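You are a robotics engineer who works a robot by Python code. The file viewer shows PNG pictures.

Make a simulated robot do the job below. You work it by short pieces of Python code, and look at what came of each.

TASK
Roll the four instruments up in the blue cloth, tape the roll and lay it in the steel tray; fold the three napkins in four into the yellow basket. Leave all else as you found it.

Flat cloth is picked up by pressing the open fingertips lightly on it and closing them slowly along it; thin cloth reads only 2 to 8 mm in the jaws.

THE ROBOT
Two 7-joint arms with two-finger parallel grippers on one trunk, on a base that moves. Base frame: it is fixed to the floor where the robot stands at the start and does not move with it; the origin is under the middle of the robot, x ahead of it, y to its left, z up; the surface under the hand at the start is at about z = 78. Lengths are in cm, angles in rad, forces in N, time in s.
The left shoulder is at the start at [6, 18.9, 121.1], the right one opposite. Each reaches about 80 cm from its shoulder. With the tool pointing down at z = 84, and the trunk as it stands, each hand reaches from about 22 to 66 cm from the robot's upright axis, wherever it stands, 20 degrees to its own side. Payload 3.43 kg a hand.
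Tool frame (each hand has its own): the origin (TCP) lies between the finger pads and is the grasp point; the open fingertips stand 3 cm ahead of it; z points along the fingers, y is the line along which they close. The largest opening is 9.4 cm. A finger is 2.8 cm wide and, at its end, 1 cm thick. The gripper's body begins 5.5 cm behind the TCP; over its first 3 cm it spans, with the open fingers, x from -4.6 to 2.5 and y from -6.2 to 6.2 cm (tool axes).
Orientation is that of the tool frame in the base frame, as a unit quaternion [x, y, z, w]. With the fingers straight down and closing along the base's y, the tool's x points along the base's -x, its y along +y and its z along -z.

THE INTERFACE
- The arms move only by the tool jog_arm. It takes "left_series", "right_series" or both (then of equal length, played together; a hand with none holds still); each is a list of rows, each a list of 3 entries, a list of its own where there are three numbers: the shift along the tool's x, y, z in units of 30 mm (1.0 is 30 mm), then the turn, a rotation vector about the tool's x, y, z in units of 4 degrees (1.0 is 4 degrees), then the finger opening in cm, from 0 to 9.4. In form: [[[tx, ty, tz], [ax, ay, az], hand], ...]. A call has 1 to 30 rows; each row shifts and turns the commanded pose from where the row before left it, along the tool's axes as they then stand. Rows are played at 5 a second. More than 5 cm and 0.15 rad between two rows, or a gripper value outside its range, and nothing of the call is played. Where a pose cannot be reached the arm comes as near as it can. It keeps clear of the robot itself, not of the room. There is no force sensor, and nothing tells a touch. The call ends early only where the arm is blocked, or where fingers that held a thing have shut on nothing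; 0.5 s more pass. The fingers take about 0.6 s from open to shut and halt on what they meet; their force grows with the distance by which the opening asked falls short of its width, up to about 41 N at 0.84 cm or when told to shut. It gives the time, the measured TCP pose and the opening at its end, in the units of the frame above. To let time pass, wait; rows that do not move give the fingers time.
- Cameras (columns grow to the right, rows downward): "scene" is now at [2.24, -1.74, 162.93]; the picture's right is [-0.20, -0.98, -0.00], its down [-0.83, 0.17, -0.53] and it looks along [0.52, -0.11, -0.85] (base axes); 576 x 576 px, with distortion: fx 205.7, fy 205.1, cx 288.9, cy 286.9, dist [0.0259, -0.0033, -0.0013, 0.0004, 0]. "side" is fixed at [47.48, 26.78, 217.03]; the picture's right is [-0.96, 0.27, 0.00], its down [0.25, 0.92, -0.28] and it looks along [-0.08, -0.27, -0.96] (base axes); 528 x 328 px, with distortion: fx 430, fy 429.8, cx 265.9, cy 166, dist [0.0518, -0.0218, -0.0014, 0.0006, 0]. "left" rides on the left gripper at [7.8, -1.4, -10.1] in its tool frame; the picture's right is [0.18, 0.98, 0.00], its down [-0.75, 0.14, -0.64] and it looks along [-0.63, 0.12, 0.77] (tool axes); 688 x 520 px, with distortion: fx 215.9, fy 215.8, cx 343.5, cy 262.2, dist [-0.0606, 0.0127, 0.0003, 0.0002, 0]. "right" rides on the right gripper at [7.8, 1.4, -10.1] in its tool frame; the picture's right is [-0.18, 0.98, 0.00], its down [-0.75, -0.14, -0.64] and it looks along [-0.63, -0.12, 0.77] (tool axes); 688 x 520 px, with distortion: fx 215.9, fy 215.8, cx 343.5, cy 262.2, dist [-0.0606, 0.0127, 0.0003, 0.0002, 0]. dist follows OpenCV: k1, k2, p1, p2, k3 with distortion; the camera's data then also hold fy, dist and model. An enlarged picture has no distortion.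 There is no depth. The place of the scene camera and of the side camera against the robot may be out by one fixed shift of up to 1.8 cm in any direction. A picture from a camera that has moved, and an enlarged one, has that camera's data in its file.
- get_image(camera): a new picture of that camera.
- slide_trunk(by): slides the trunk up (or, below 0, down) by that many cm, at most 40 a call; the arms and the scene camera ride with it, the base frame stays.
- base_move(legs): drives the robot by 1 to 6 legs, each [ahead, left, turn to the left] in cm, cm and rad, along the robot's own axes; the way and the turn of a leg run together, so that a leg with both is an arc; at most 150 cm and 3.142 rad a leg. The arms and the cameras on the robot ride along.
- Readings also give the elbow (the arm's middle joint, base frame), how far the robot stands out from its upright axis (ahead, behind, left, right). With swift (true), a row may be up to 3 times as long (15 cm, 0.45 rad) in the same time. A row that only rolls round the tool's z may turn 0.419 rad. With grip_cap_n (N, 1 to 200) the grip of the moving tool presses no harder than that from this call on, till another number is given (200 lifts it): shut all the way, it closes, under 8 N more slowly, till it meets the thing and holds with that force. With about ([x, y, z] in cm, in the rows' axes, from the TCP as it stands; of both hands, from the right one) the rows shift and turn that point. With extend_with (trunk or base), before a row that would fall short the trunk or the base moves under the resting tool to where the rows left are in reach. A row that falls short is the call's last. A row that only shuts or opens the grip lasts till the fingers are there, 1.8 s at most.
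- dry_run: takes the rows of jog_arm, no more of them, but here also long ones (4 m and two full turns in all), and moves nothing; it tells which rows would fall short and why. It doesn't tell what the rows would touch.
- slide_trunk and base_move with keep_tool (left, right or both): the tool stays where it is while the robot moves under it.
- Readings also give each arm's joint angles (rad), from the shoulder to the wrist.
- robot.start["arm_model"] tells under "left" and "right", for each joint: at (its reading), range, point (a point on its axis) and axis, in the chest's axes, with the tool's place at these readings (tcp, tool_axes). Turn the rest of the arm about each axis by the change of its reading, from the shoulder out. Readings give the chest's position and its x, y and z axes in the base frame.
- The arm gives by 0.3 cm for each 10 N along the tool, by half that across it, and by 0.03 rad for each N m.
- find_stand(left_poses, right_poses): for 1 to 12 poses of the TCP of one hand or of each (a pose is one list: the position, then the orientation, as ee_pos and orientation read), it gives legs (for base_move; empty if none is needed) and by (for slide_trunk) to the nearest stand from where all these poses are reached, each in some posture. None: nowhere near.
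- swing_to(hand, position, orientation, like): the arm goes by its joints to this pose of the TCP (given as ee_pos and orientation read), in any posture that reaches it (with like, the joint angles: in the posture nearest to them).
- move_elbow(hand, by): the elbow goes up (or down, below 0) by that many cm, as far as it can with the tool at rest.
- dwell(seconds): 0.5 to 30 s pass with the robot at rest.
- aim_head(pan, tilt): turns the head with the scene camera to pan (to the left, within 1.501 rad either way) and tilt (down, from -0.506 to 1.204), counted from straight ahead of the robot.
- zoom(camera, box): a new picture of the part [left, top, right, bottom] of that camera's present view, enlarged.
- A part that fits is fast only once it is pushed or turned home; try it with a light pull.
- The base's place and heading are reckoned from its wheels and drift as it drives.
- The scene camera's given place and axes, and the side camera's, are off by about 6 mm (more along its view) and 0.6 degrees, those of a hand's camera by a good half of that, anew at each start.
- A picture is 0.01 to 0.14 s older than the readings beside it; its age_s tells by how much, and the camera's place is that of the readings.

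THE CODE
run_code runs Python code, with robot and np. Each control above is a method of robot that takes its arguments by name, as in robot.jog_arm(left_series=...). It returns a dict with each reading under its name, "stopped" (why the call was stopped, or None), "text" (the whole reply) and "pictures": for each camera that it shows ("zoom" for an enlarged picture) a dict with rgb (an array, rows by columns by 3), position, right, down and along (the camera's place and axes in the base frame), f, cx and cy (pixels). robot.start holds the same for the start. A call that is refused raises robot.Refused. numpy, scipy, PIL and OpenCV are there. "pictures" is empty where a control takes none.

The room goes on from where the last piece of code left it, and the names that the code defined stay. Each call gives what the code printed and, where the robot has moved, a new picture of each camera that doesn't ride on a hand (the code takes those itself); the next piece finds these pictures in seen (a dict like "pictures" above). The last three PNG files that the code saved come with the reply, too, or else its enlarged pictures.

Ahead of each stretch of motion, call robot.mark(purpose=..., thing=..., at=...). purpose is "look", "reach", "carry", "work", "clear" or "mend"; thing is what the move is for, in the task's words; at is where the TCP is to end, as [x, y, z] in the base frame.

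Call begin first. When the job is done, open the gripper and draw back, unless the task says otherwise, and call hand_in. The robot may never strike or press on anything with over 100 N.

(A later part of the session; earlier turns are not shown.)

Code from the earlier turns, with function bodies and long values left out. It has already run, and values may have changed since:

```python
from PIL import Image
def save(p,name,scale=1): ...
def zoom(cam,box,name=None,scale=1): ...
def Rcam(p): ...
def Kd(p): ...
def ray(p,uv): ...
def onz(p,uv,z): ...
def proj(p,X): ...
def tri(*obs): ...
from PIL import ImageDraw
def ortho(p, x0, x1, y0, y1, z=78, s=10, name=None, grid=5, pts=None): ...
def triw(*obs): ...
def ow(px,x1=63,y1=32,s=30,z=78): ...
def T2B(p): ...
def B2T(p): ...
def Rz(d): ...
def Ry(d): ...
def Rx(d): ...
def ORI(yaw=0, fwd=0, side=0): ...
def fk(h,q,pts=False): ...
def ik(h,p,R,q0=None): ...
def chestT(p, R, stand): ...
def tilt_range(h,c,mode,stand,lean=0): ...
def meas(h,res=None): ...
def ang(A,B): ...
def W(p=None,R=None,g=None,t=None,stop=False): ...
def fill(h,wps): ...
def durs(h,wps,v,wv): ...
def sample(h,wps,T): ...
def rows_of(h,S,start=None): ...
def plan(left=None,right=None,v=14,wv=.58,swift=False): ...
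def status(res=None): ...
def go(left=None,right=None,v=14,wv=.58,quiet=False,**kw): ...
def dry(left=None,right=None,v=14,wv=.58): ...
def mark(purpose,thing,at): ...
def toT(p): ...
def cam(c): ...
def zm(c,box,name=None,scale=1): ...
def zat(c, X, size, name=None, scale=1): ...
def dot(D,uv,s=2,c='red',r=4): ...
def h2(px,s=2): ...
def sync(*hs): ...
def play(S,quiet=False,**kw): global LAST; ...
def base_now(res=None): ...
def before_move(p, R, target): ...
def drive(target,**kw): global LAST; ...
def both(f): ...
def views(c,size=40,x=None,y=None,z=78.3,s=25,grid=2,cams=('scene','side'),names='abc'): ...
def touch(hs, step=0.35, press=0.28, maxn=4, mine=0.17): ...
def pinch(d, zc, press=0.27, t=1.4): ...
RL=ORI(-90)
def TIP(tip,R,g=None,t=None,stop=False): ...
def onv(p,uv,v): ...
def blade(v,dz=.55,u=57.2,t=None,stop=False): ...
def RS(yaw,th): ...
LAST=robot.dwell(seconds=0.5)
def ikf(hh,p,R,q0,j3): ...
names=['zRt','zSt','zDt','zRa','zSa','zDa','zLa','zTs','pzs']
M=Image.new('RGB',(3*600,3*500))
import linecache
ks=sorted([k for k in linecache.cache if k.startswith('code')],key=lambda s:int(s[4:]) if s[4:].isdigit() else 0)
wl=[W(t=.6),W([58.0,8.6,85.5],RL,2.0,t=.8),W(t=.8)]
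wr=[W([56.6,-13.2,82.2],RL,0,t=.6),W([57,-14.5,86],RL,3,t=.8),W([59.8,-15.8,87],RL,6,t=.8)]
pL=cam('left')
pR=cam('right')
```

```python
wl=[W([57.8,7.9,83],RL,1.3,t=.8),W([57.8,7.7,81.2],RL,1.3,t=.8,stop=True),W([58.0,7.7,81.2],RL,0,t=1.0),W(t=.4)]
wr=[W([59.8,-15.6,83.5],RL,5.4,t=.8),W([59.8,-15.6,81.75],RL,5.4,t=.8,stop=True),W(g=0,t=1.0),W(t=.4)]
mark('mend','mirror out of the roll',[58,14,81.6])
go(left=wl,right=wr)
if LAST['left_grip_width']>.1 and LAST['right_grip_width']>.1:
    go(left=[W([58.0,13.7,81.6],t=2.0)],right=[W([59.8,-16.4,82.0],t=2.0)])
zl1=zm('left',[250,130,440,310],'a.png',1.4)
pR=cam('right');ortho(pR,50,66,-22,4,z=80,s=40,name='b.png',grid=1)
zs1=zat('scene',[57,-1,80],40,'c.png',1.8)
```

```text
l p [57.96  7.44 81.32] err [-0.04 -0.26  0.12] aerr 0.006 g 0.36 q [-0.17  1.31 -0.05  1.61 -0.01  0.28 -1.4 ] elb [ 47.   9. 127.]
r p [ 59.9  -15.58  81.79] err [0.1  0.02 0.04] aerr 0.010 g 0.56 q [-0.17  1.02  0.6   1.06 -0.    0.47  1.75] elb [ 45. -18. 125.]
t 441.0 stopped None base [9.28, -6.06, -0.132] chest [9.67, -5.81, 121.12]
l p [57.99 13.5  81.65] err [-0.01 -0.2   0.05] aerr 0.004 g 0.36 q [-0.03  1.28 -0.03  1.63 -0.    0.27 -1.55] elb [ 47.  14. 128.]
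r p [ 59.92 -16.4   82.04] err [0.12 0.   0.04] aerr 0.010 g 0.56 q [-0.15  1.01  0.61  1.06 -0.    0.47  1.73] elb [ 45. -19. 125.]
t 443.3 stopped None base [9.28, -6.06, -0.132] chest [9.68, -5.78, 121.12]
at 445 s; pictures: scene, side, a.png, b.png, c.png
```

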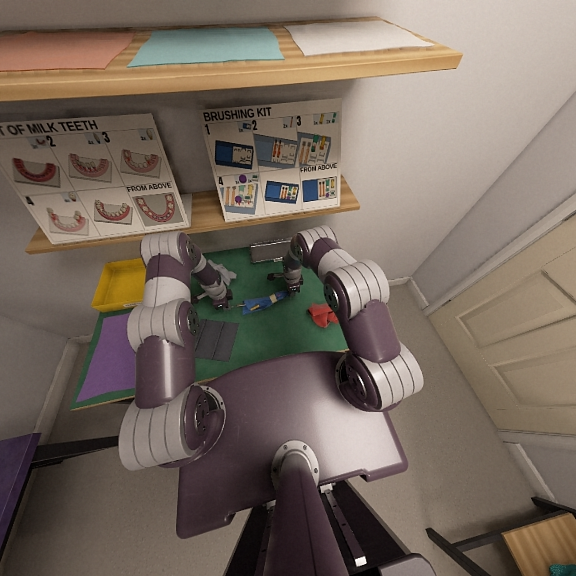

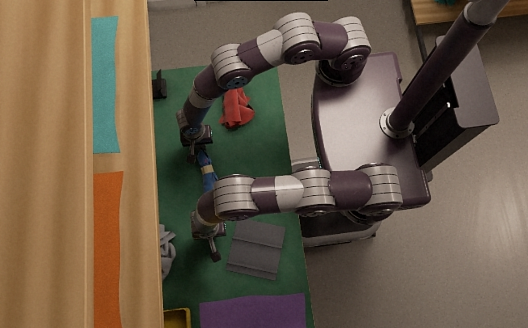

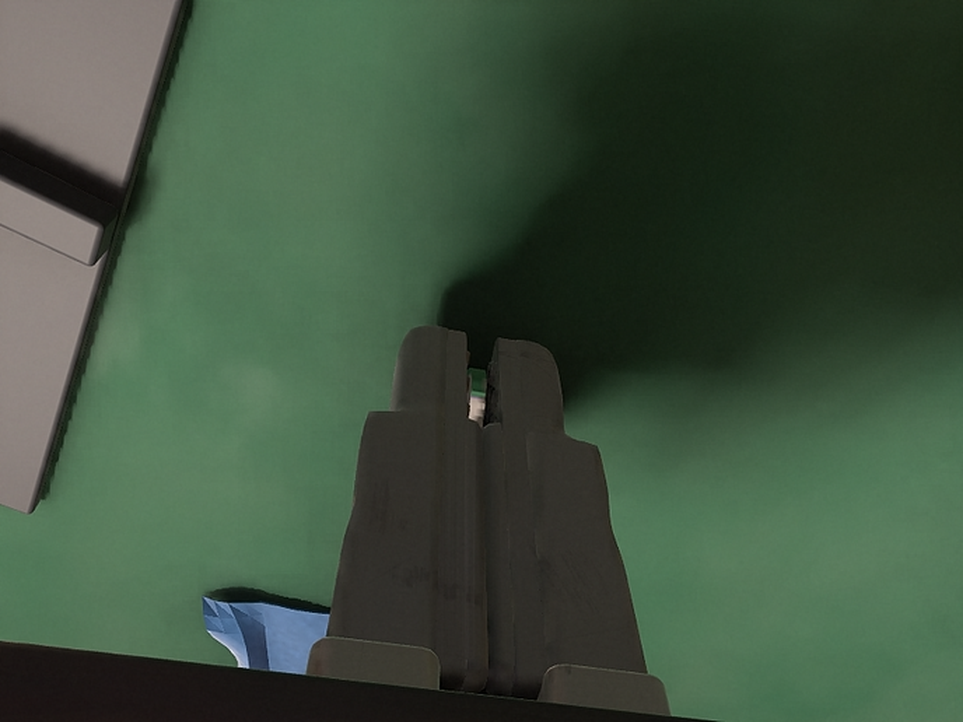

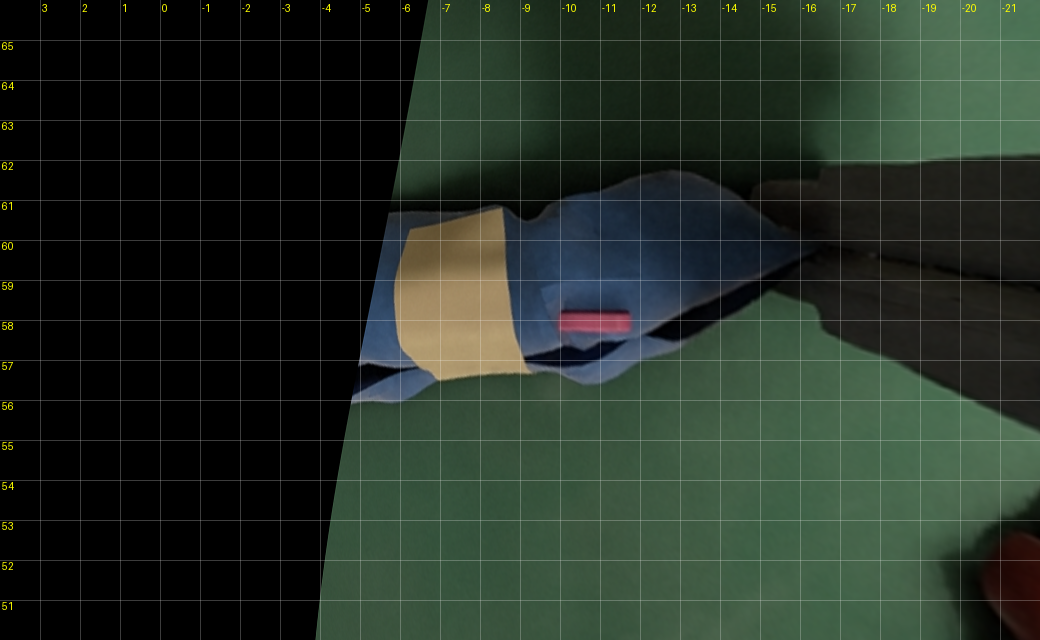

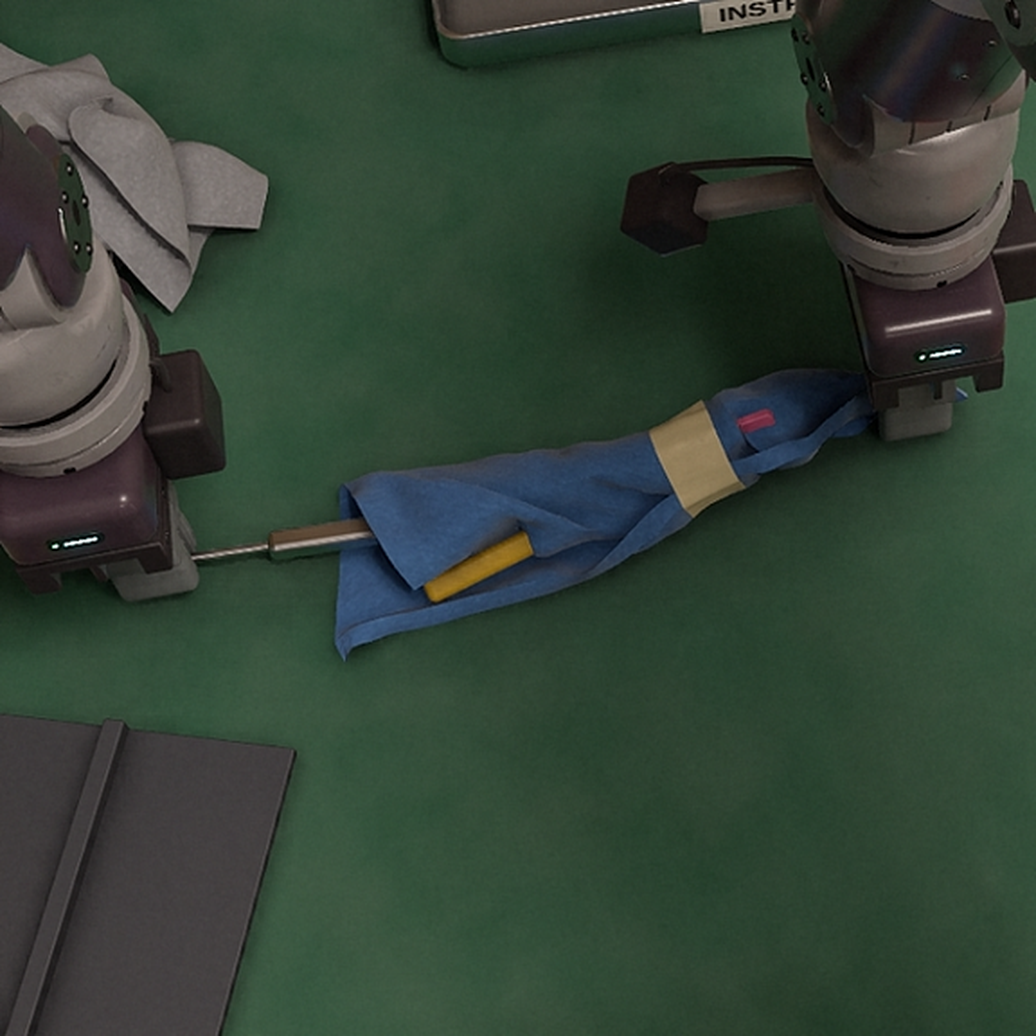

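```python
Ry_=ORI(-90+22)
wl=[W([58.0,22.5,81.6],t=1.2),W([60,25,81.7],t=.6),W([63.5,25.5,81.3],t=.8,stop=True),W(g=2.6,t=.6),W([63,24.5,85],t=.6),W([57,10,87],ORI(-75),2.6,t=1.2),W([54.7,4.5,86],Ry_,2.6,t=.8)]
r_=dry(left=wl);assert 'every row' in r_['text']
mark('mend','mirror out of the roll',[63.5,25.5,81.3])
go(left=wl)
pL=cam('left');ortho(pL,48,66,-10,14,z=79.3,s=40,name='a.png',grid=1)
zl1=zm('left',[250,130,440,310],'b.png',1.4)
zs1=zat('scene',[57,5,80],50,'c.png',1.8)
```

```text
29 rows; every row is in reach
l p [54.65  4.33 86.08] err [-0.05 -0.17  0.08] aerr 0.005 g 2.61 q [-0.26  1.08  0.06  1.76 -0.02  0.24 -0.92] elb [ 45.   7. 132.]
r p [ 59.93 -16.42  82.03] err [ 0.13 -0.02  0.03] aerr 0.010 g 0.56 q [-0.15  1.01  0.61  1.06 -0.    0.47  1.73] elb [ 45. -19. 125.]
t 452.5 stopped None base [9.28, -6.06, -0.132] chest [9.66, -5.82, 121.12]
at 454 s; pictures: scene, side, a.png, b.png, c.png
```

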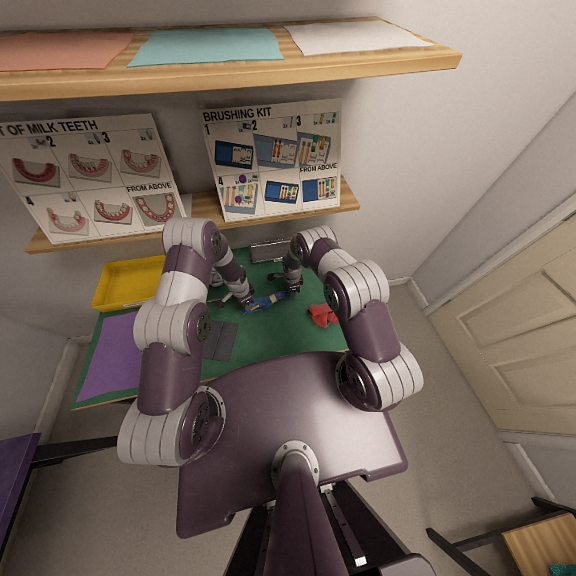

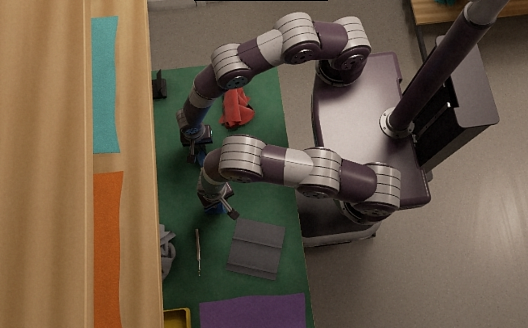

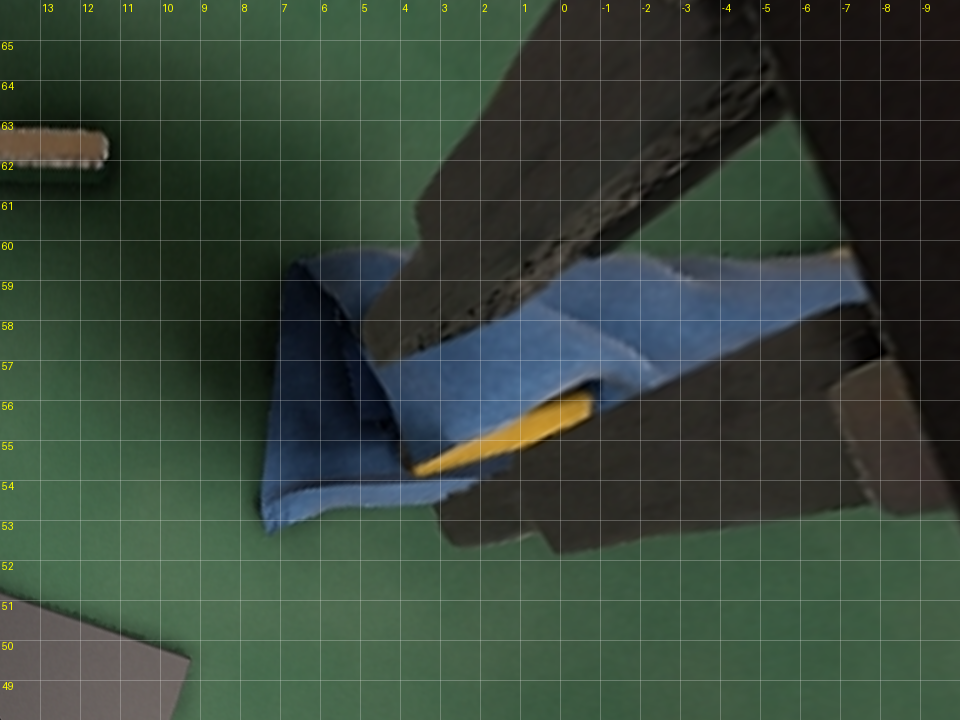

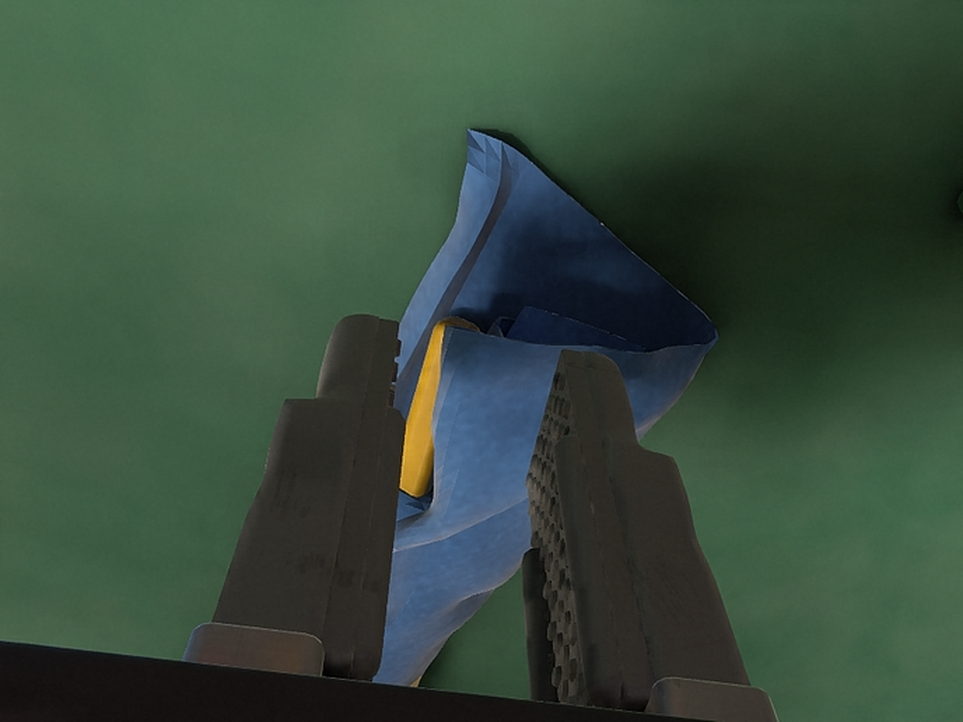

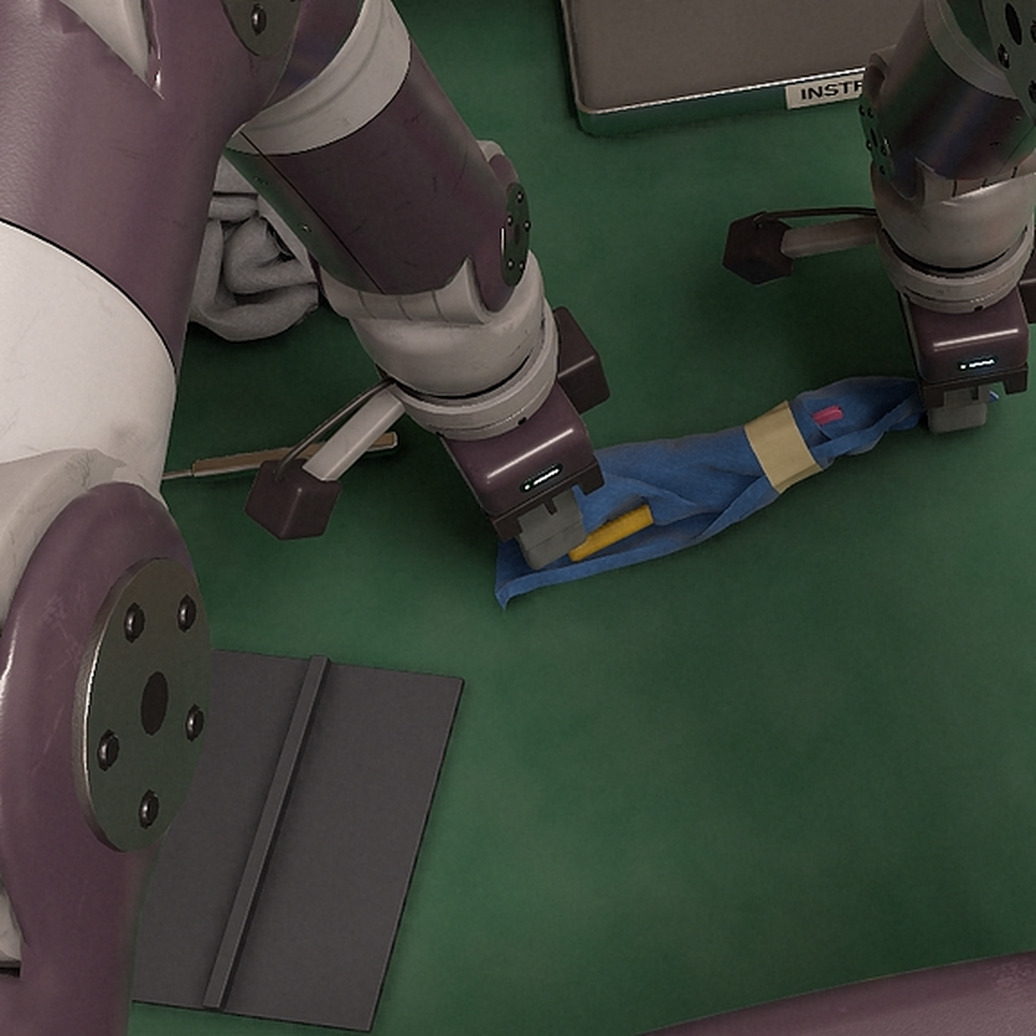

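```python
print(tri((zs1,h2((573,557),1.8)),(zl1,h2((455,324),1.4))))
print(tri((zs1,h2((650,511),1.8)),(zl1,h2((418,494),1.4))))
zs2=zat('scene',[55,2,79],14,'a.png',1.4)
```

```text
(array([55.13,  3.01, 77.86]), array([0.31, 0.31]))
(array([56.53, -1.15, 78.74]), array([0.19, 0.19]))
at 457 s; pictures: a.png
```

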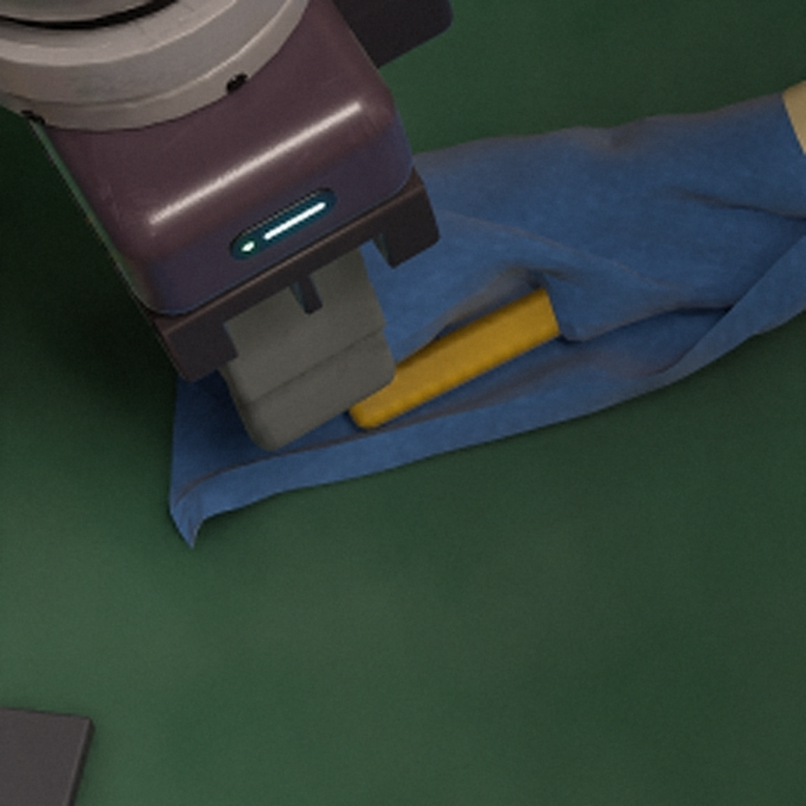

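```python
Ry_=ORI(-90+19);ax=np.array([-.326,.946,0]);nn=np.array([.946,.326,0]);c=np.array([54.98,3.0,0])
wl=[W(c-2.7*nn+[0,0,84],Ry_,1.9,t=.8),W(c-2.7*nn+[0,0,82.3],Ry_,1.9,t=.6,stop=True),W(c+.1*nn+[0,0,82.25],t=.8,stop=True),W(c+[0,0,81.2],t=.6,stop=True),W(g=0,t=.8),W(t=.4)]
mark('mend','yellow instrument out of the roll',[54,8,81.5])
go(left=wl,grip_cap_n=25)
zl1=zm('left',[250,130,440,310],'a.png',1.4)
if LAST['left_grip_width']>.7:
    go(left=[W(c+5*ax+[0,0,81.6],t=2.0)])
zl2=zm('left',[250,130,440,310],'b.png',1.4)
zs1=zat('scene',[57,-1,80],40,'c.png',1.8)
```

```text
l p [55.02  2.86 81.32] err [ 0.04 -0.14  0.12] aerr 0.018 g 1.19 q [-0.3   1.22  0.08  1.62 -0.01  0.23 -0.92] elb [ 46.   5. 128.]
r p [ 59.93 -16.38  82.02] err [0.13 0.02 0.02] aerr 0.010 g 0.56 q [-0.15  1.01  0.61  1.06 -0.    0.47  1.73] elb [ 45. -19. 125.]
t 461.6 stopped None base [9.28, -6.06, -0.132] chest [9.64, -5.82, 121.12]
l p [53.33  7.44 81.63] err [-0.02 -0.29  0.03] aerr 0.007 g 0.89 q [-0.19  1.16  0.13  1.73 -0.01  0.12 -1.05] elb [ 46.   9. 129.]
r p [ 59.89 -16.3   82.03] err [0.09 0.1  0.03] aerr 0.010 g 0.56 q [-0.16  1.01  0.61  1.06  0.    0.47  1.73] elb [ 45. -19. 125.]
t 464.6 stopped None base [9.28, -6.06, -0.132] chest [9.66, -5.81, 121.12]
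at 466 s; pictures: scene, side, a.png, b.png, c.png
```

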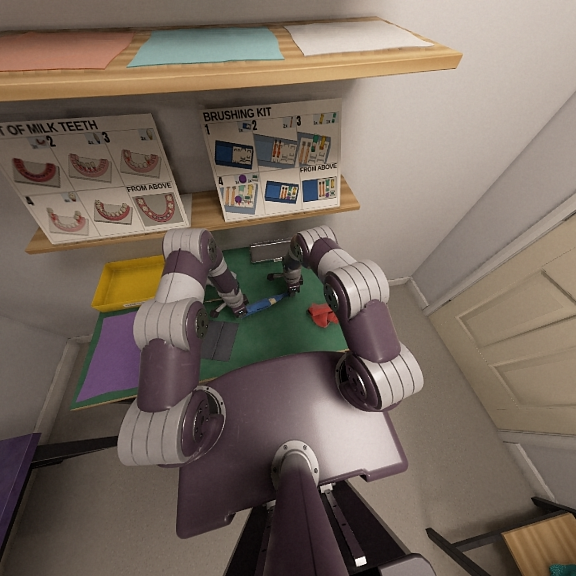

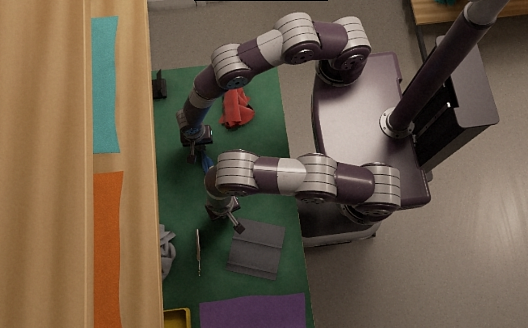

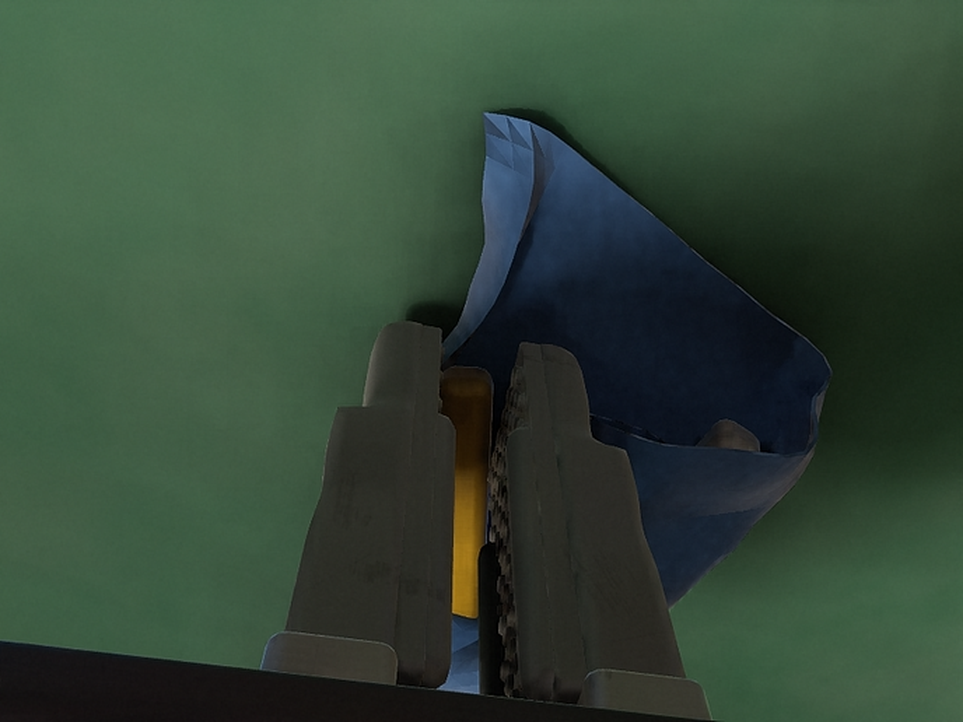

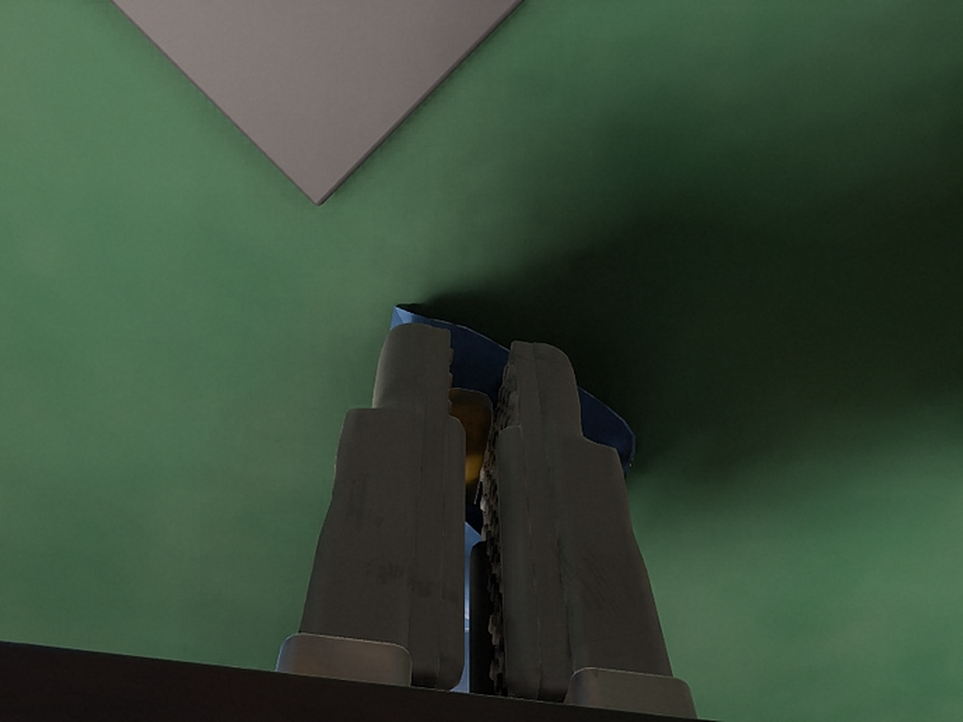

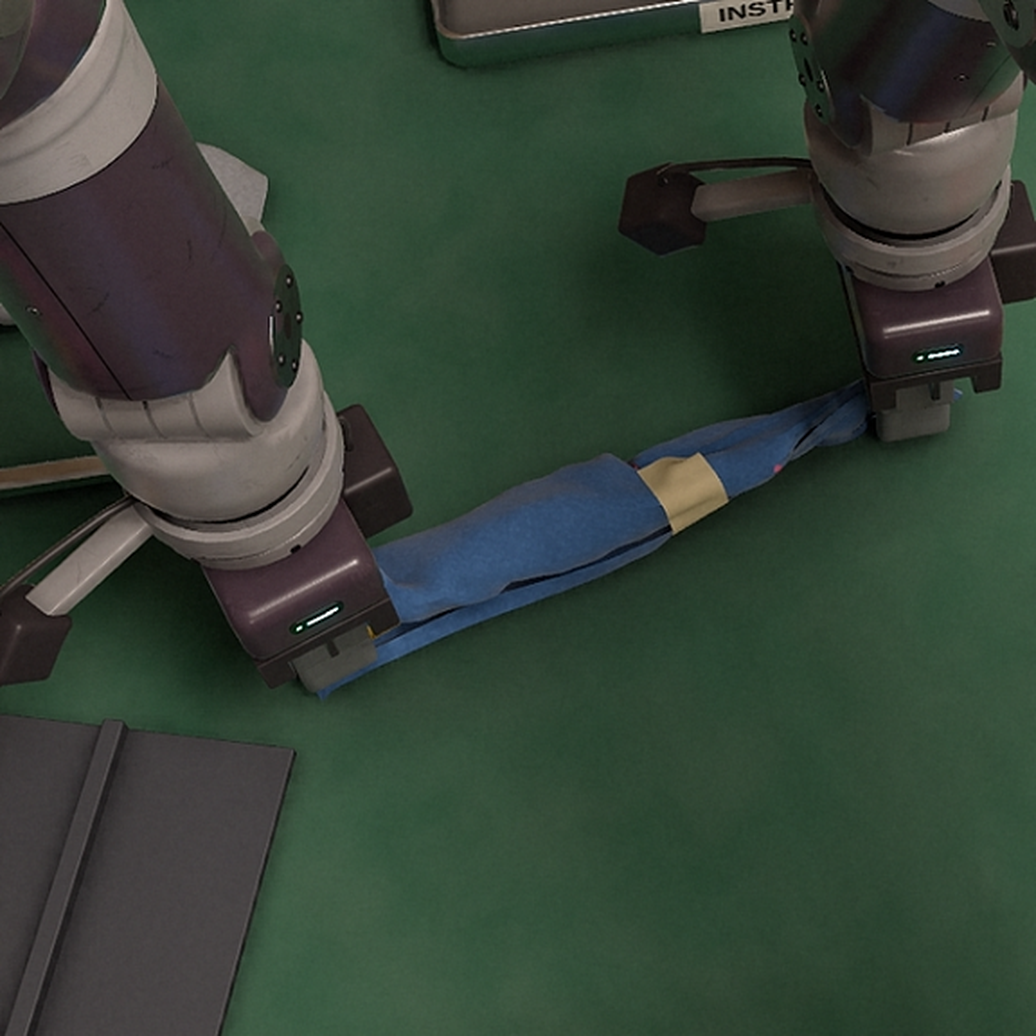

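```python
zs2=zat('scene',[58,-7,80],16,'a.png',1.6)
pR=cam('right');Image.fromarray(pR['rgb']).resize((1376,1040),Image.LANCZOS).save('b.png')
zat('side',[57,-3,80],30,'c.png',1.6)
print(onz(zs1,h2((778,468),1.8),79.5),onz(zs1,h2((635,466),1.8),81),onz(zs1,h2((372,630),1.8),79.5))
```

```text
[ 57.45932608 -11.28132771  79.5       ] [57.84359695 -5.75378578 81.        ] [53.64804803  5.09628515 79.5       ]
at 472 s; pictures: a.png, b.png, c.png
```

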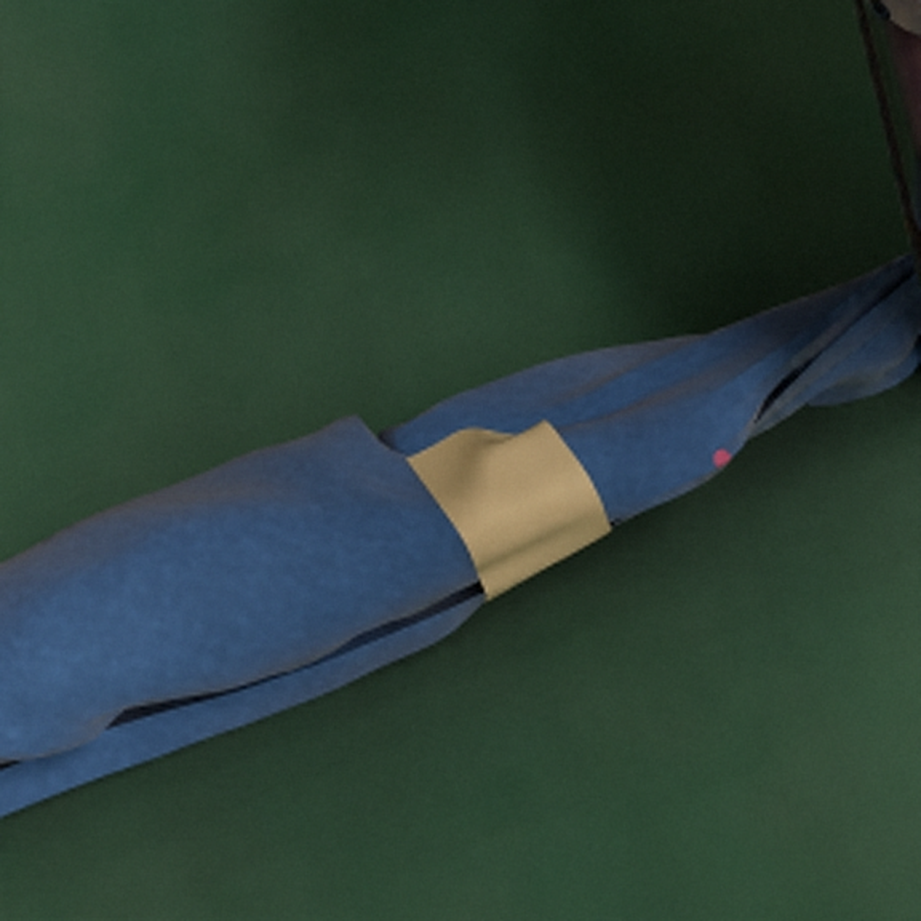

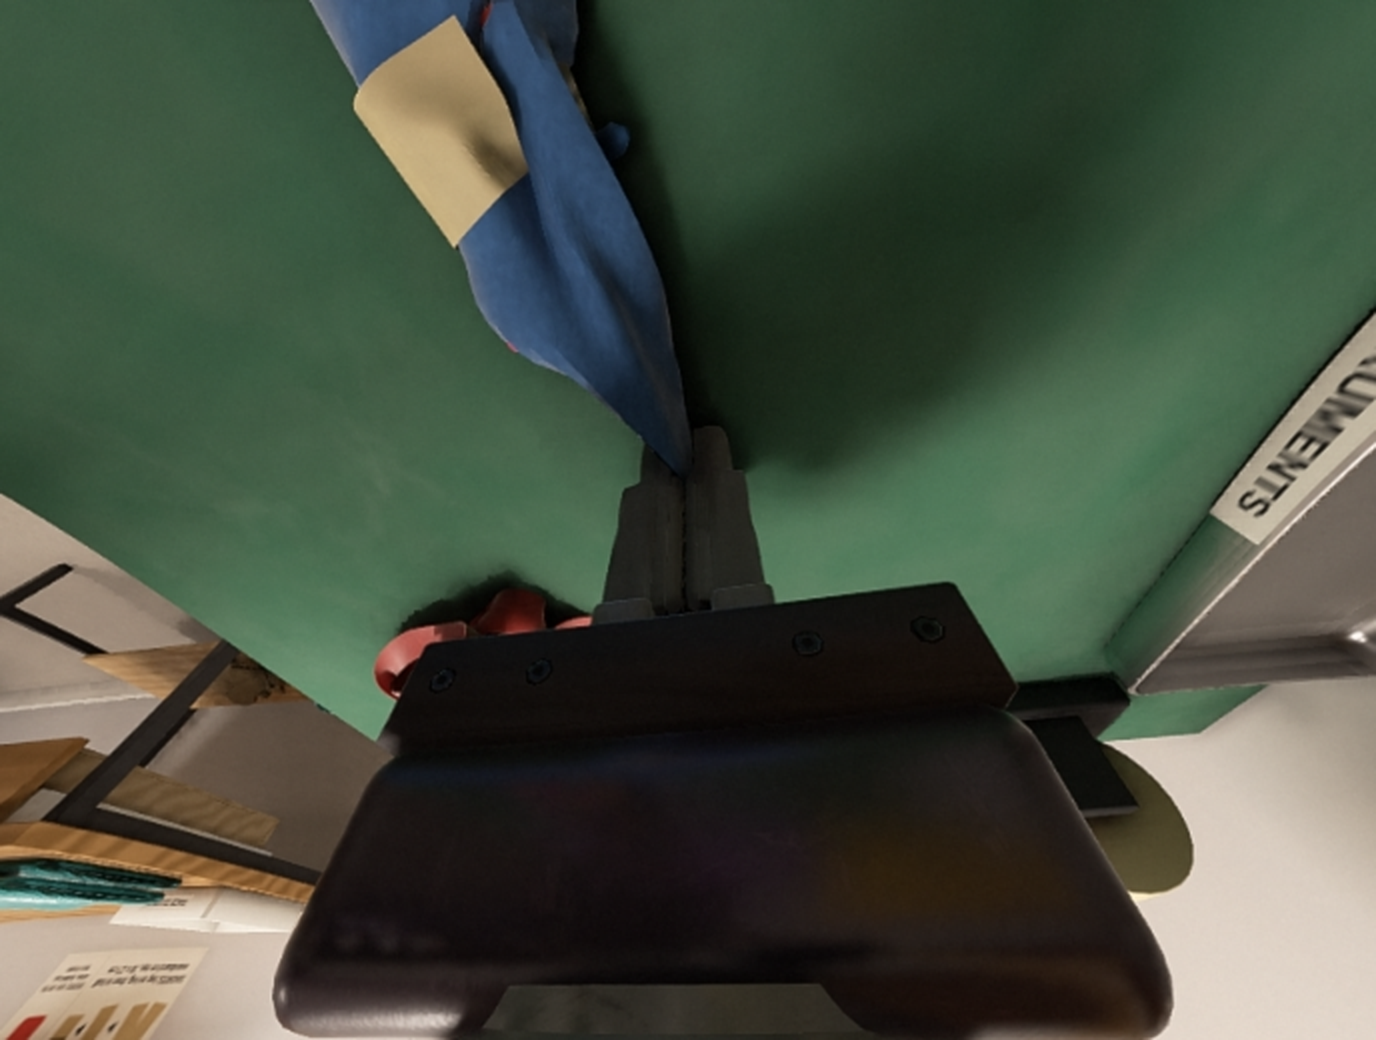

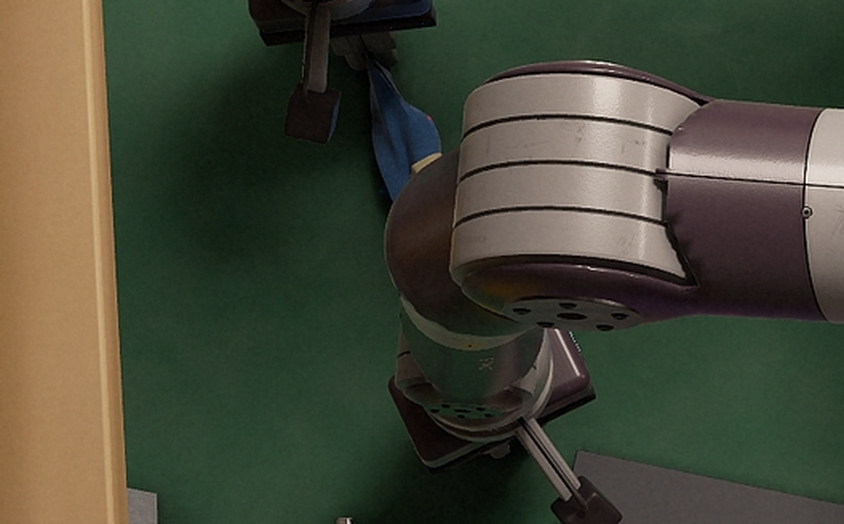

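```python
go(left=[W([52.6,12.3,82.4],ORI(-76),t=2.4)],grip_cap_n=200)
zl2=zm('left',[250,130,440,310],'a.png',1.4)
pR=cam('right');Image.fromarray(pR['rgb']).resize((1376,1040),Image.LANCZOS).save('b.png')
zs1=zat('scene',[57,-1,80],40,'c.png',1.8)
```

```text
l p [52.84 11.76 82.5 ] err [ 0.24 -0.54  0.1 ] aerr 0.013 g 0.86 q [-0.08  1.11  0.14  1.78  0.07  0.09 -1.32] elb [ 46.  12. 130.]
r p [ 59.75 -15.82  81.96] err [-0.05  0.58 -0.04] aerr 0.010 g 0.56 q [-0.16  1.01  0.61  1.06  0.    0.47  1.73] elb [ 45. -18. 125.]
t 479.1 stopped None base [9.28, -6.06, -0.132] chest [9.67, -5.75, 121.09]
at 481 s; pictures: scene, side, a.png, b.png, c.png
```

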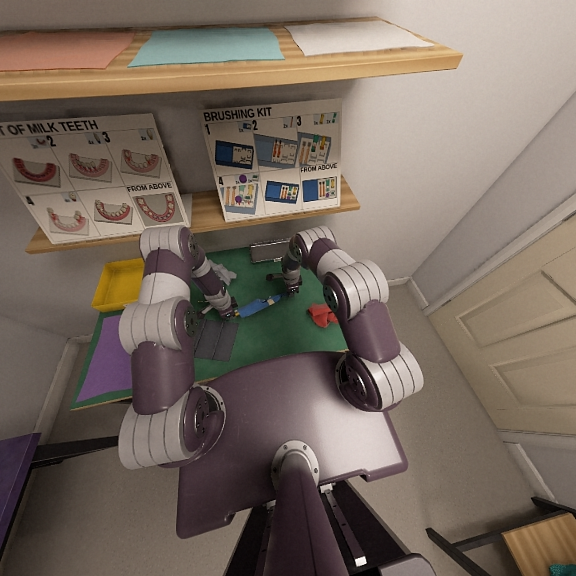

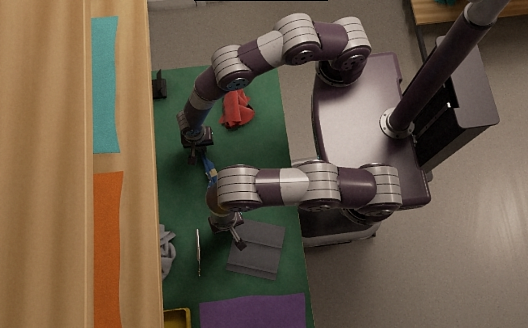

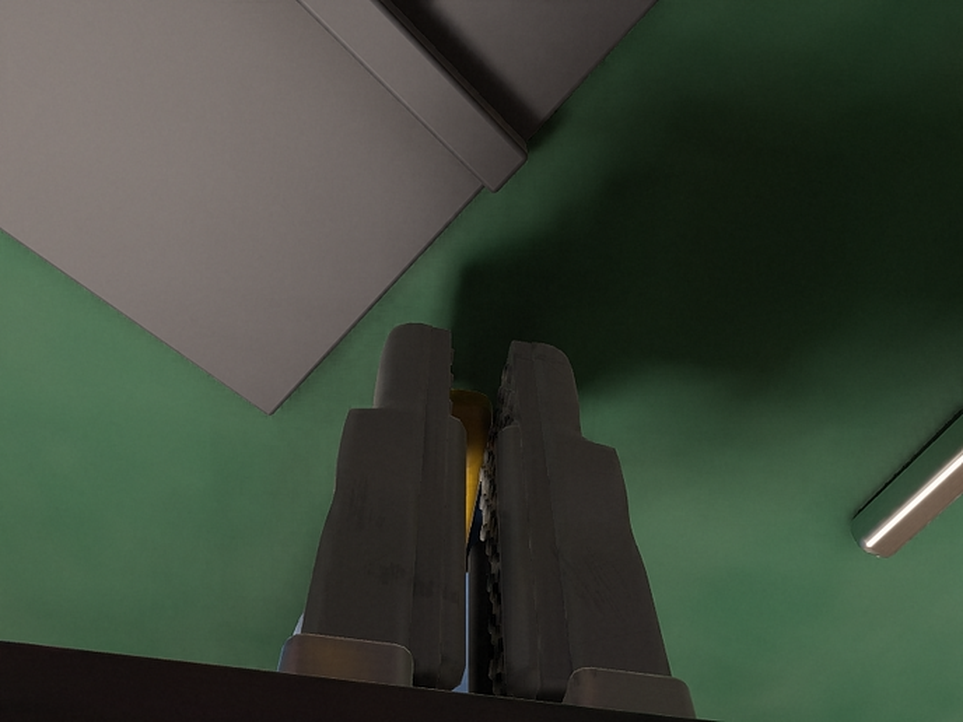

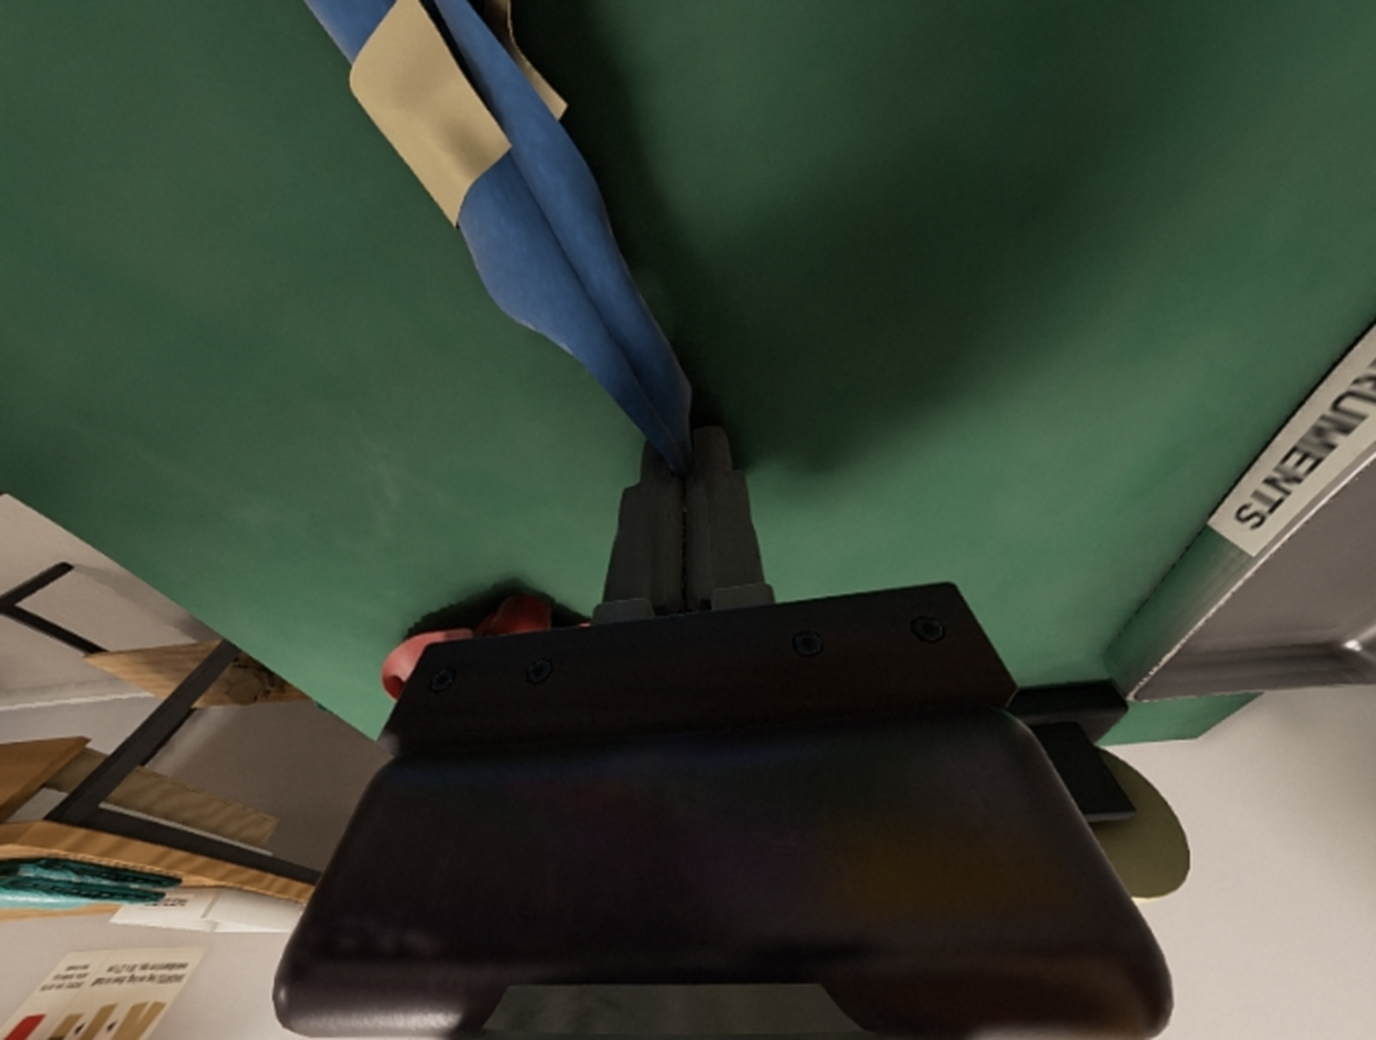

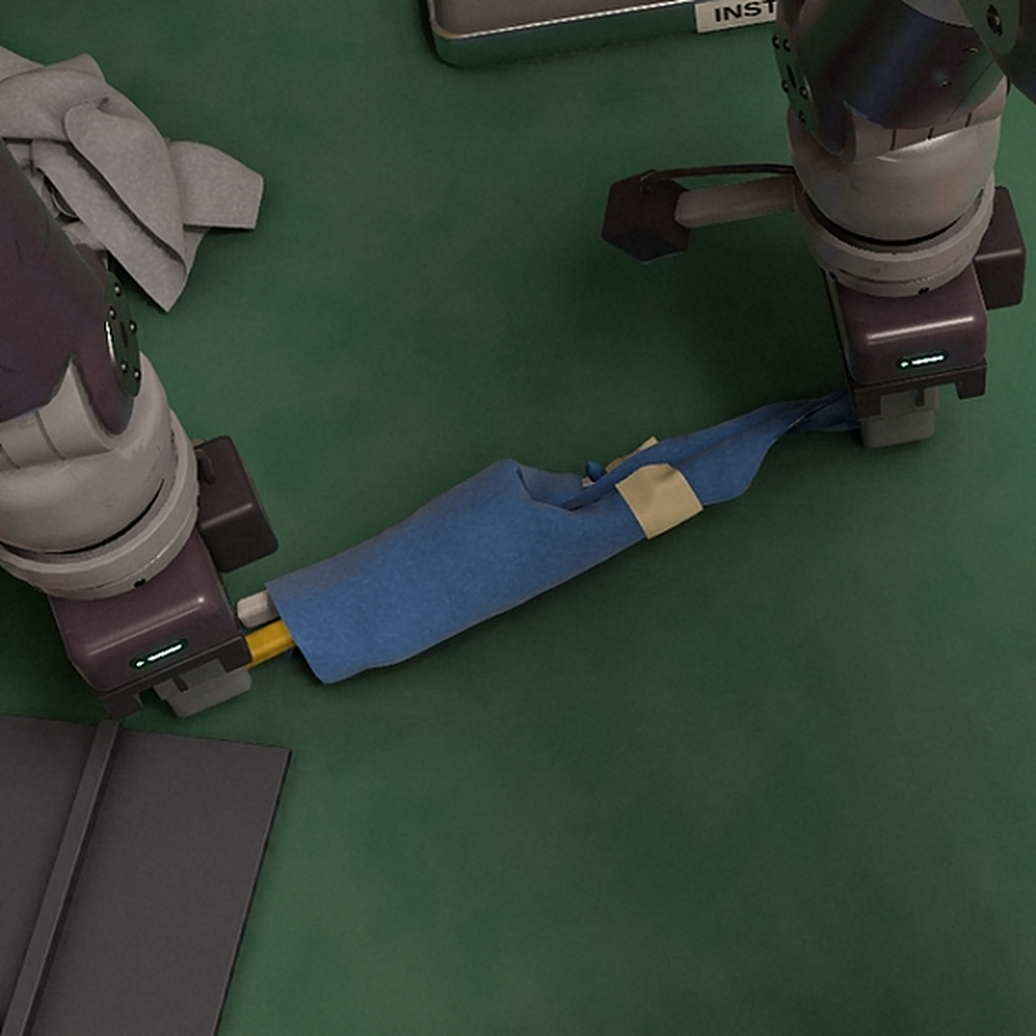

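```python
go(left=[W([53.3,9.3,82.0],ORI(-76),t=1.2)])
zs2=zat('scene',[57,-4,80],16,'a.png',1.6)
pR=cam('right');Image.fromarray(pR['rgb']).resize((1376,1040),Image.LANCZOS).save('b.png')
zs1=zat('scene',[57,-1,80],40,'c.png',1.8)
```

```text
l p [53.31  9.1  82.04] err [ 0.01 -0.2   0.04] aerr 0.003 g 0.86 q [-0.15  1.14  0.14  1.74 -0.02  0.13 -1.16] elb [ 46.  10. 129.]
r p [ 59.95 -16.42  82.03] err [ 0.15 -0.02  0.03] aerr 0.009 g 0.56 q [-0.15  1.01  0.61  1.06 -0.    0.47  1.73] elb [ 45. -19. 125.]
t 486.5 stopped None base [9.28, -6.06, -0.132] chest [9.64, -5.83, 121.13]
at 489 s; pictures: scene, side, a.png, b.png, c.png
```

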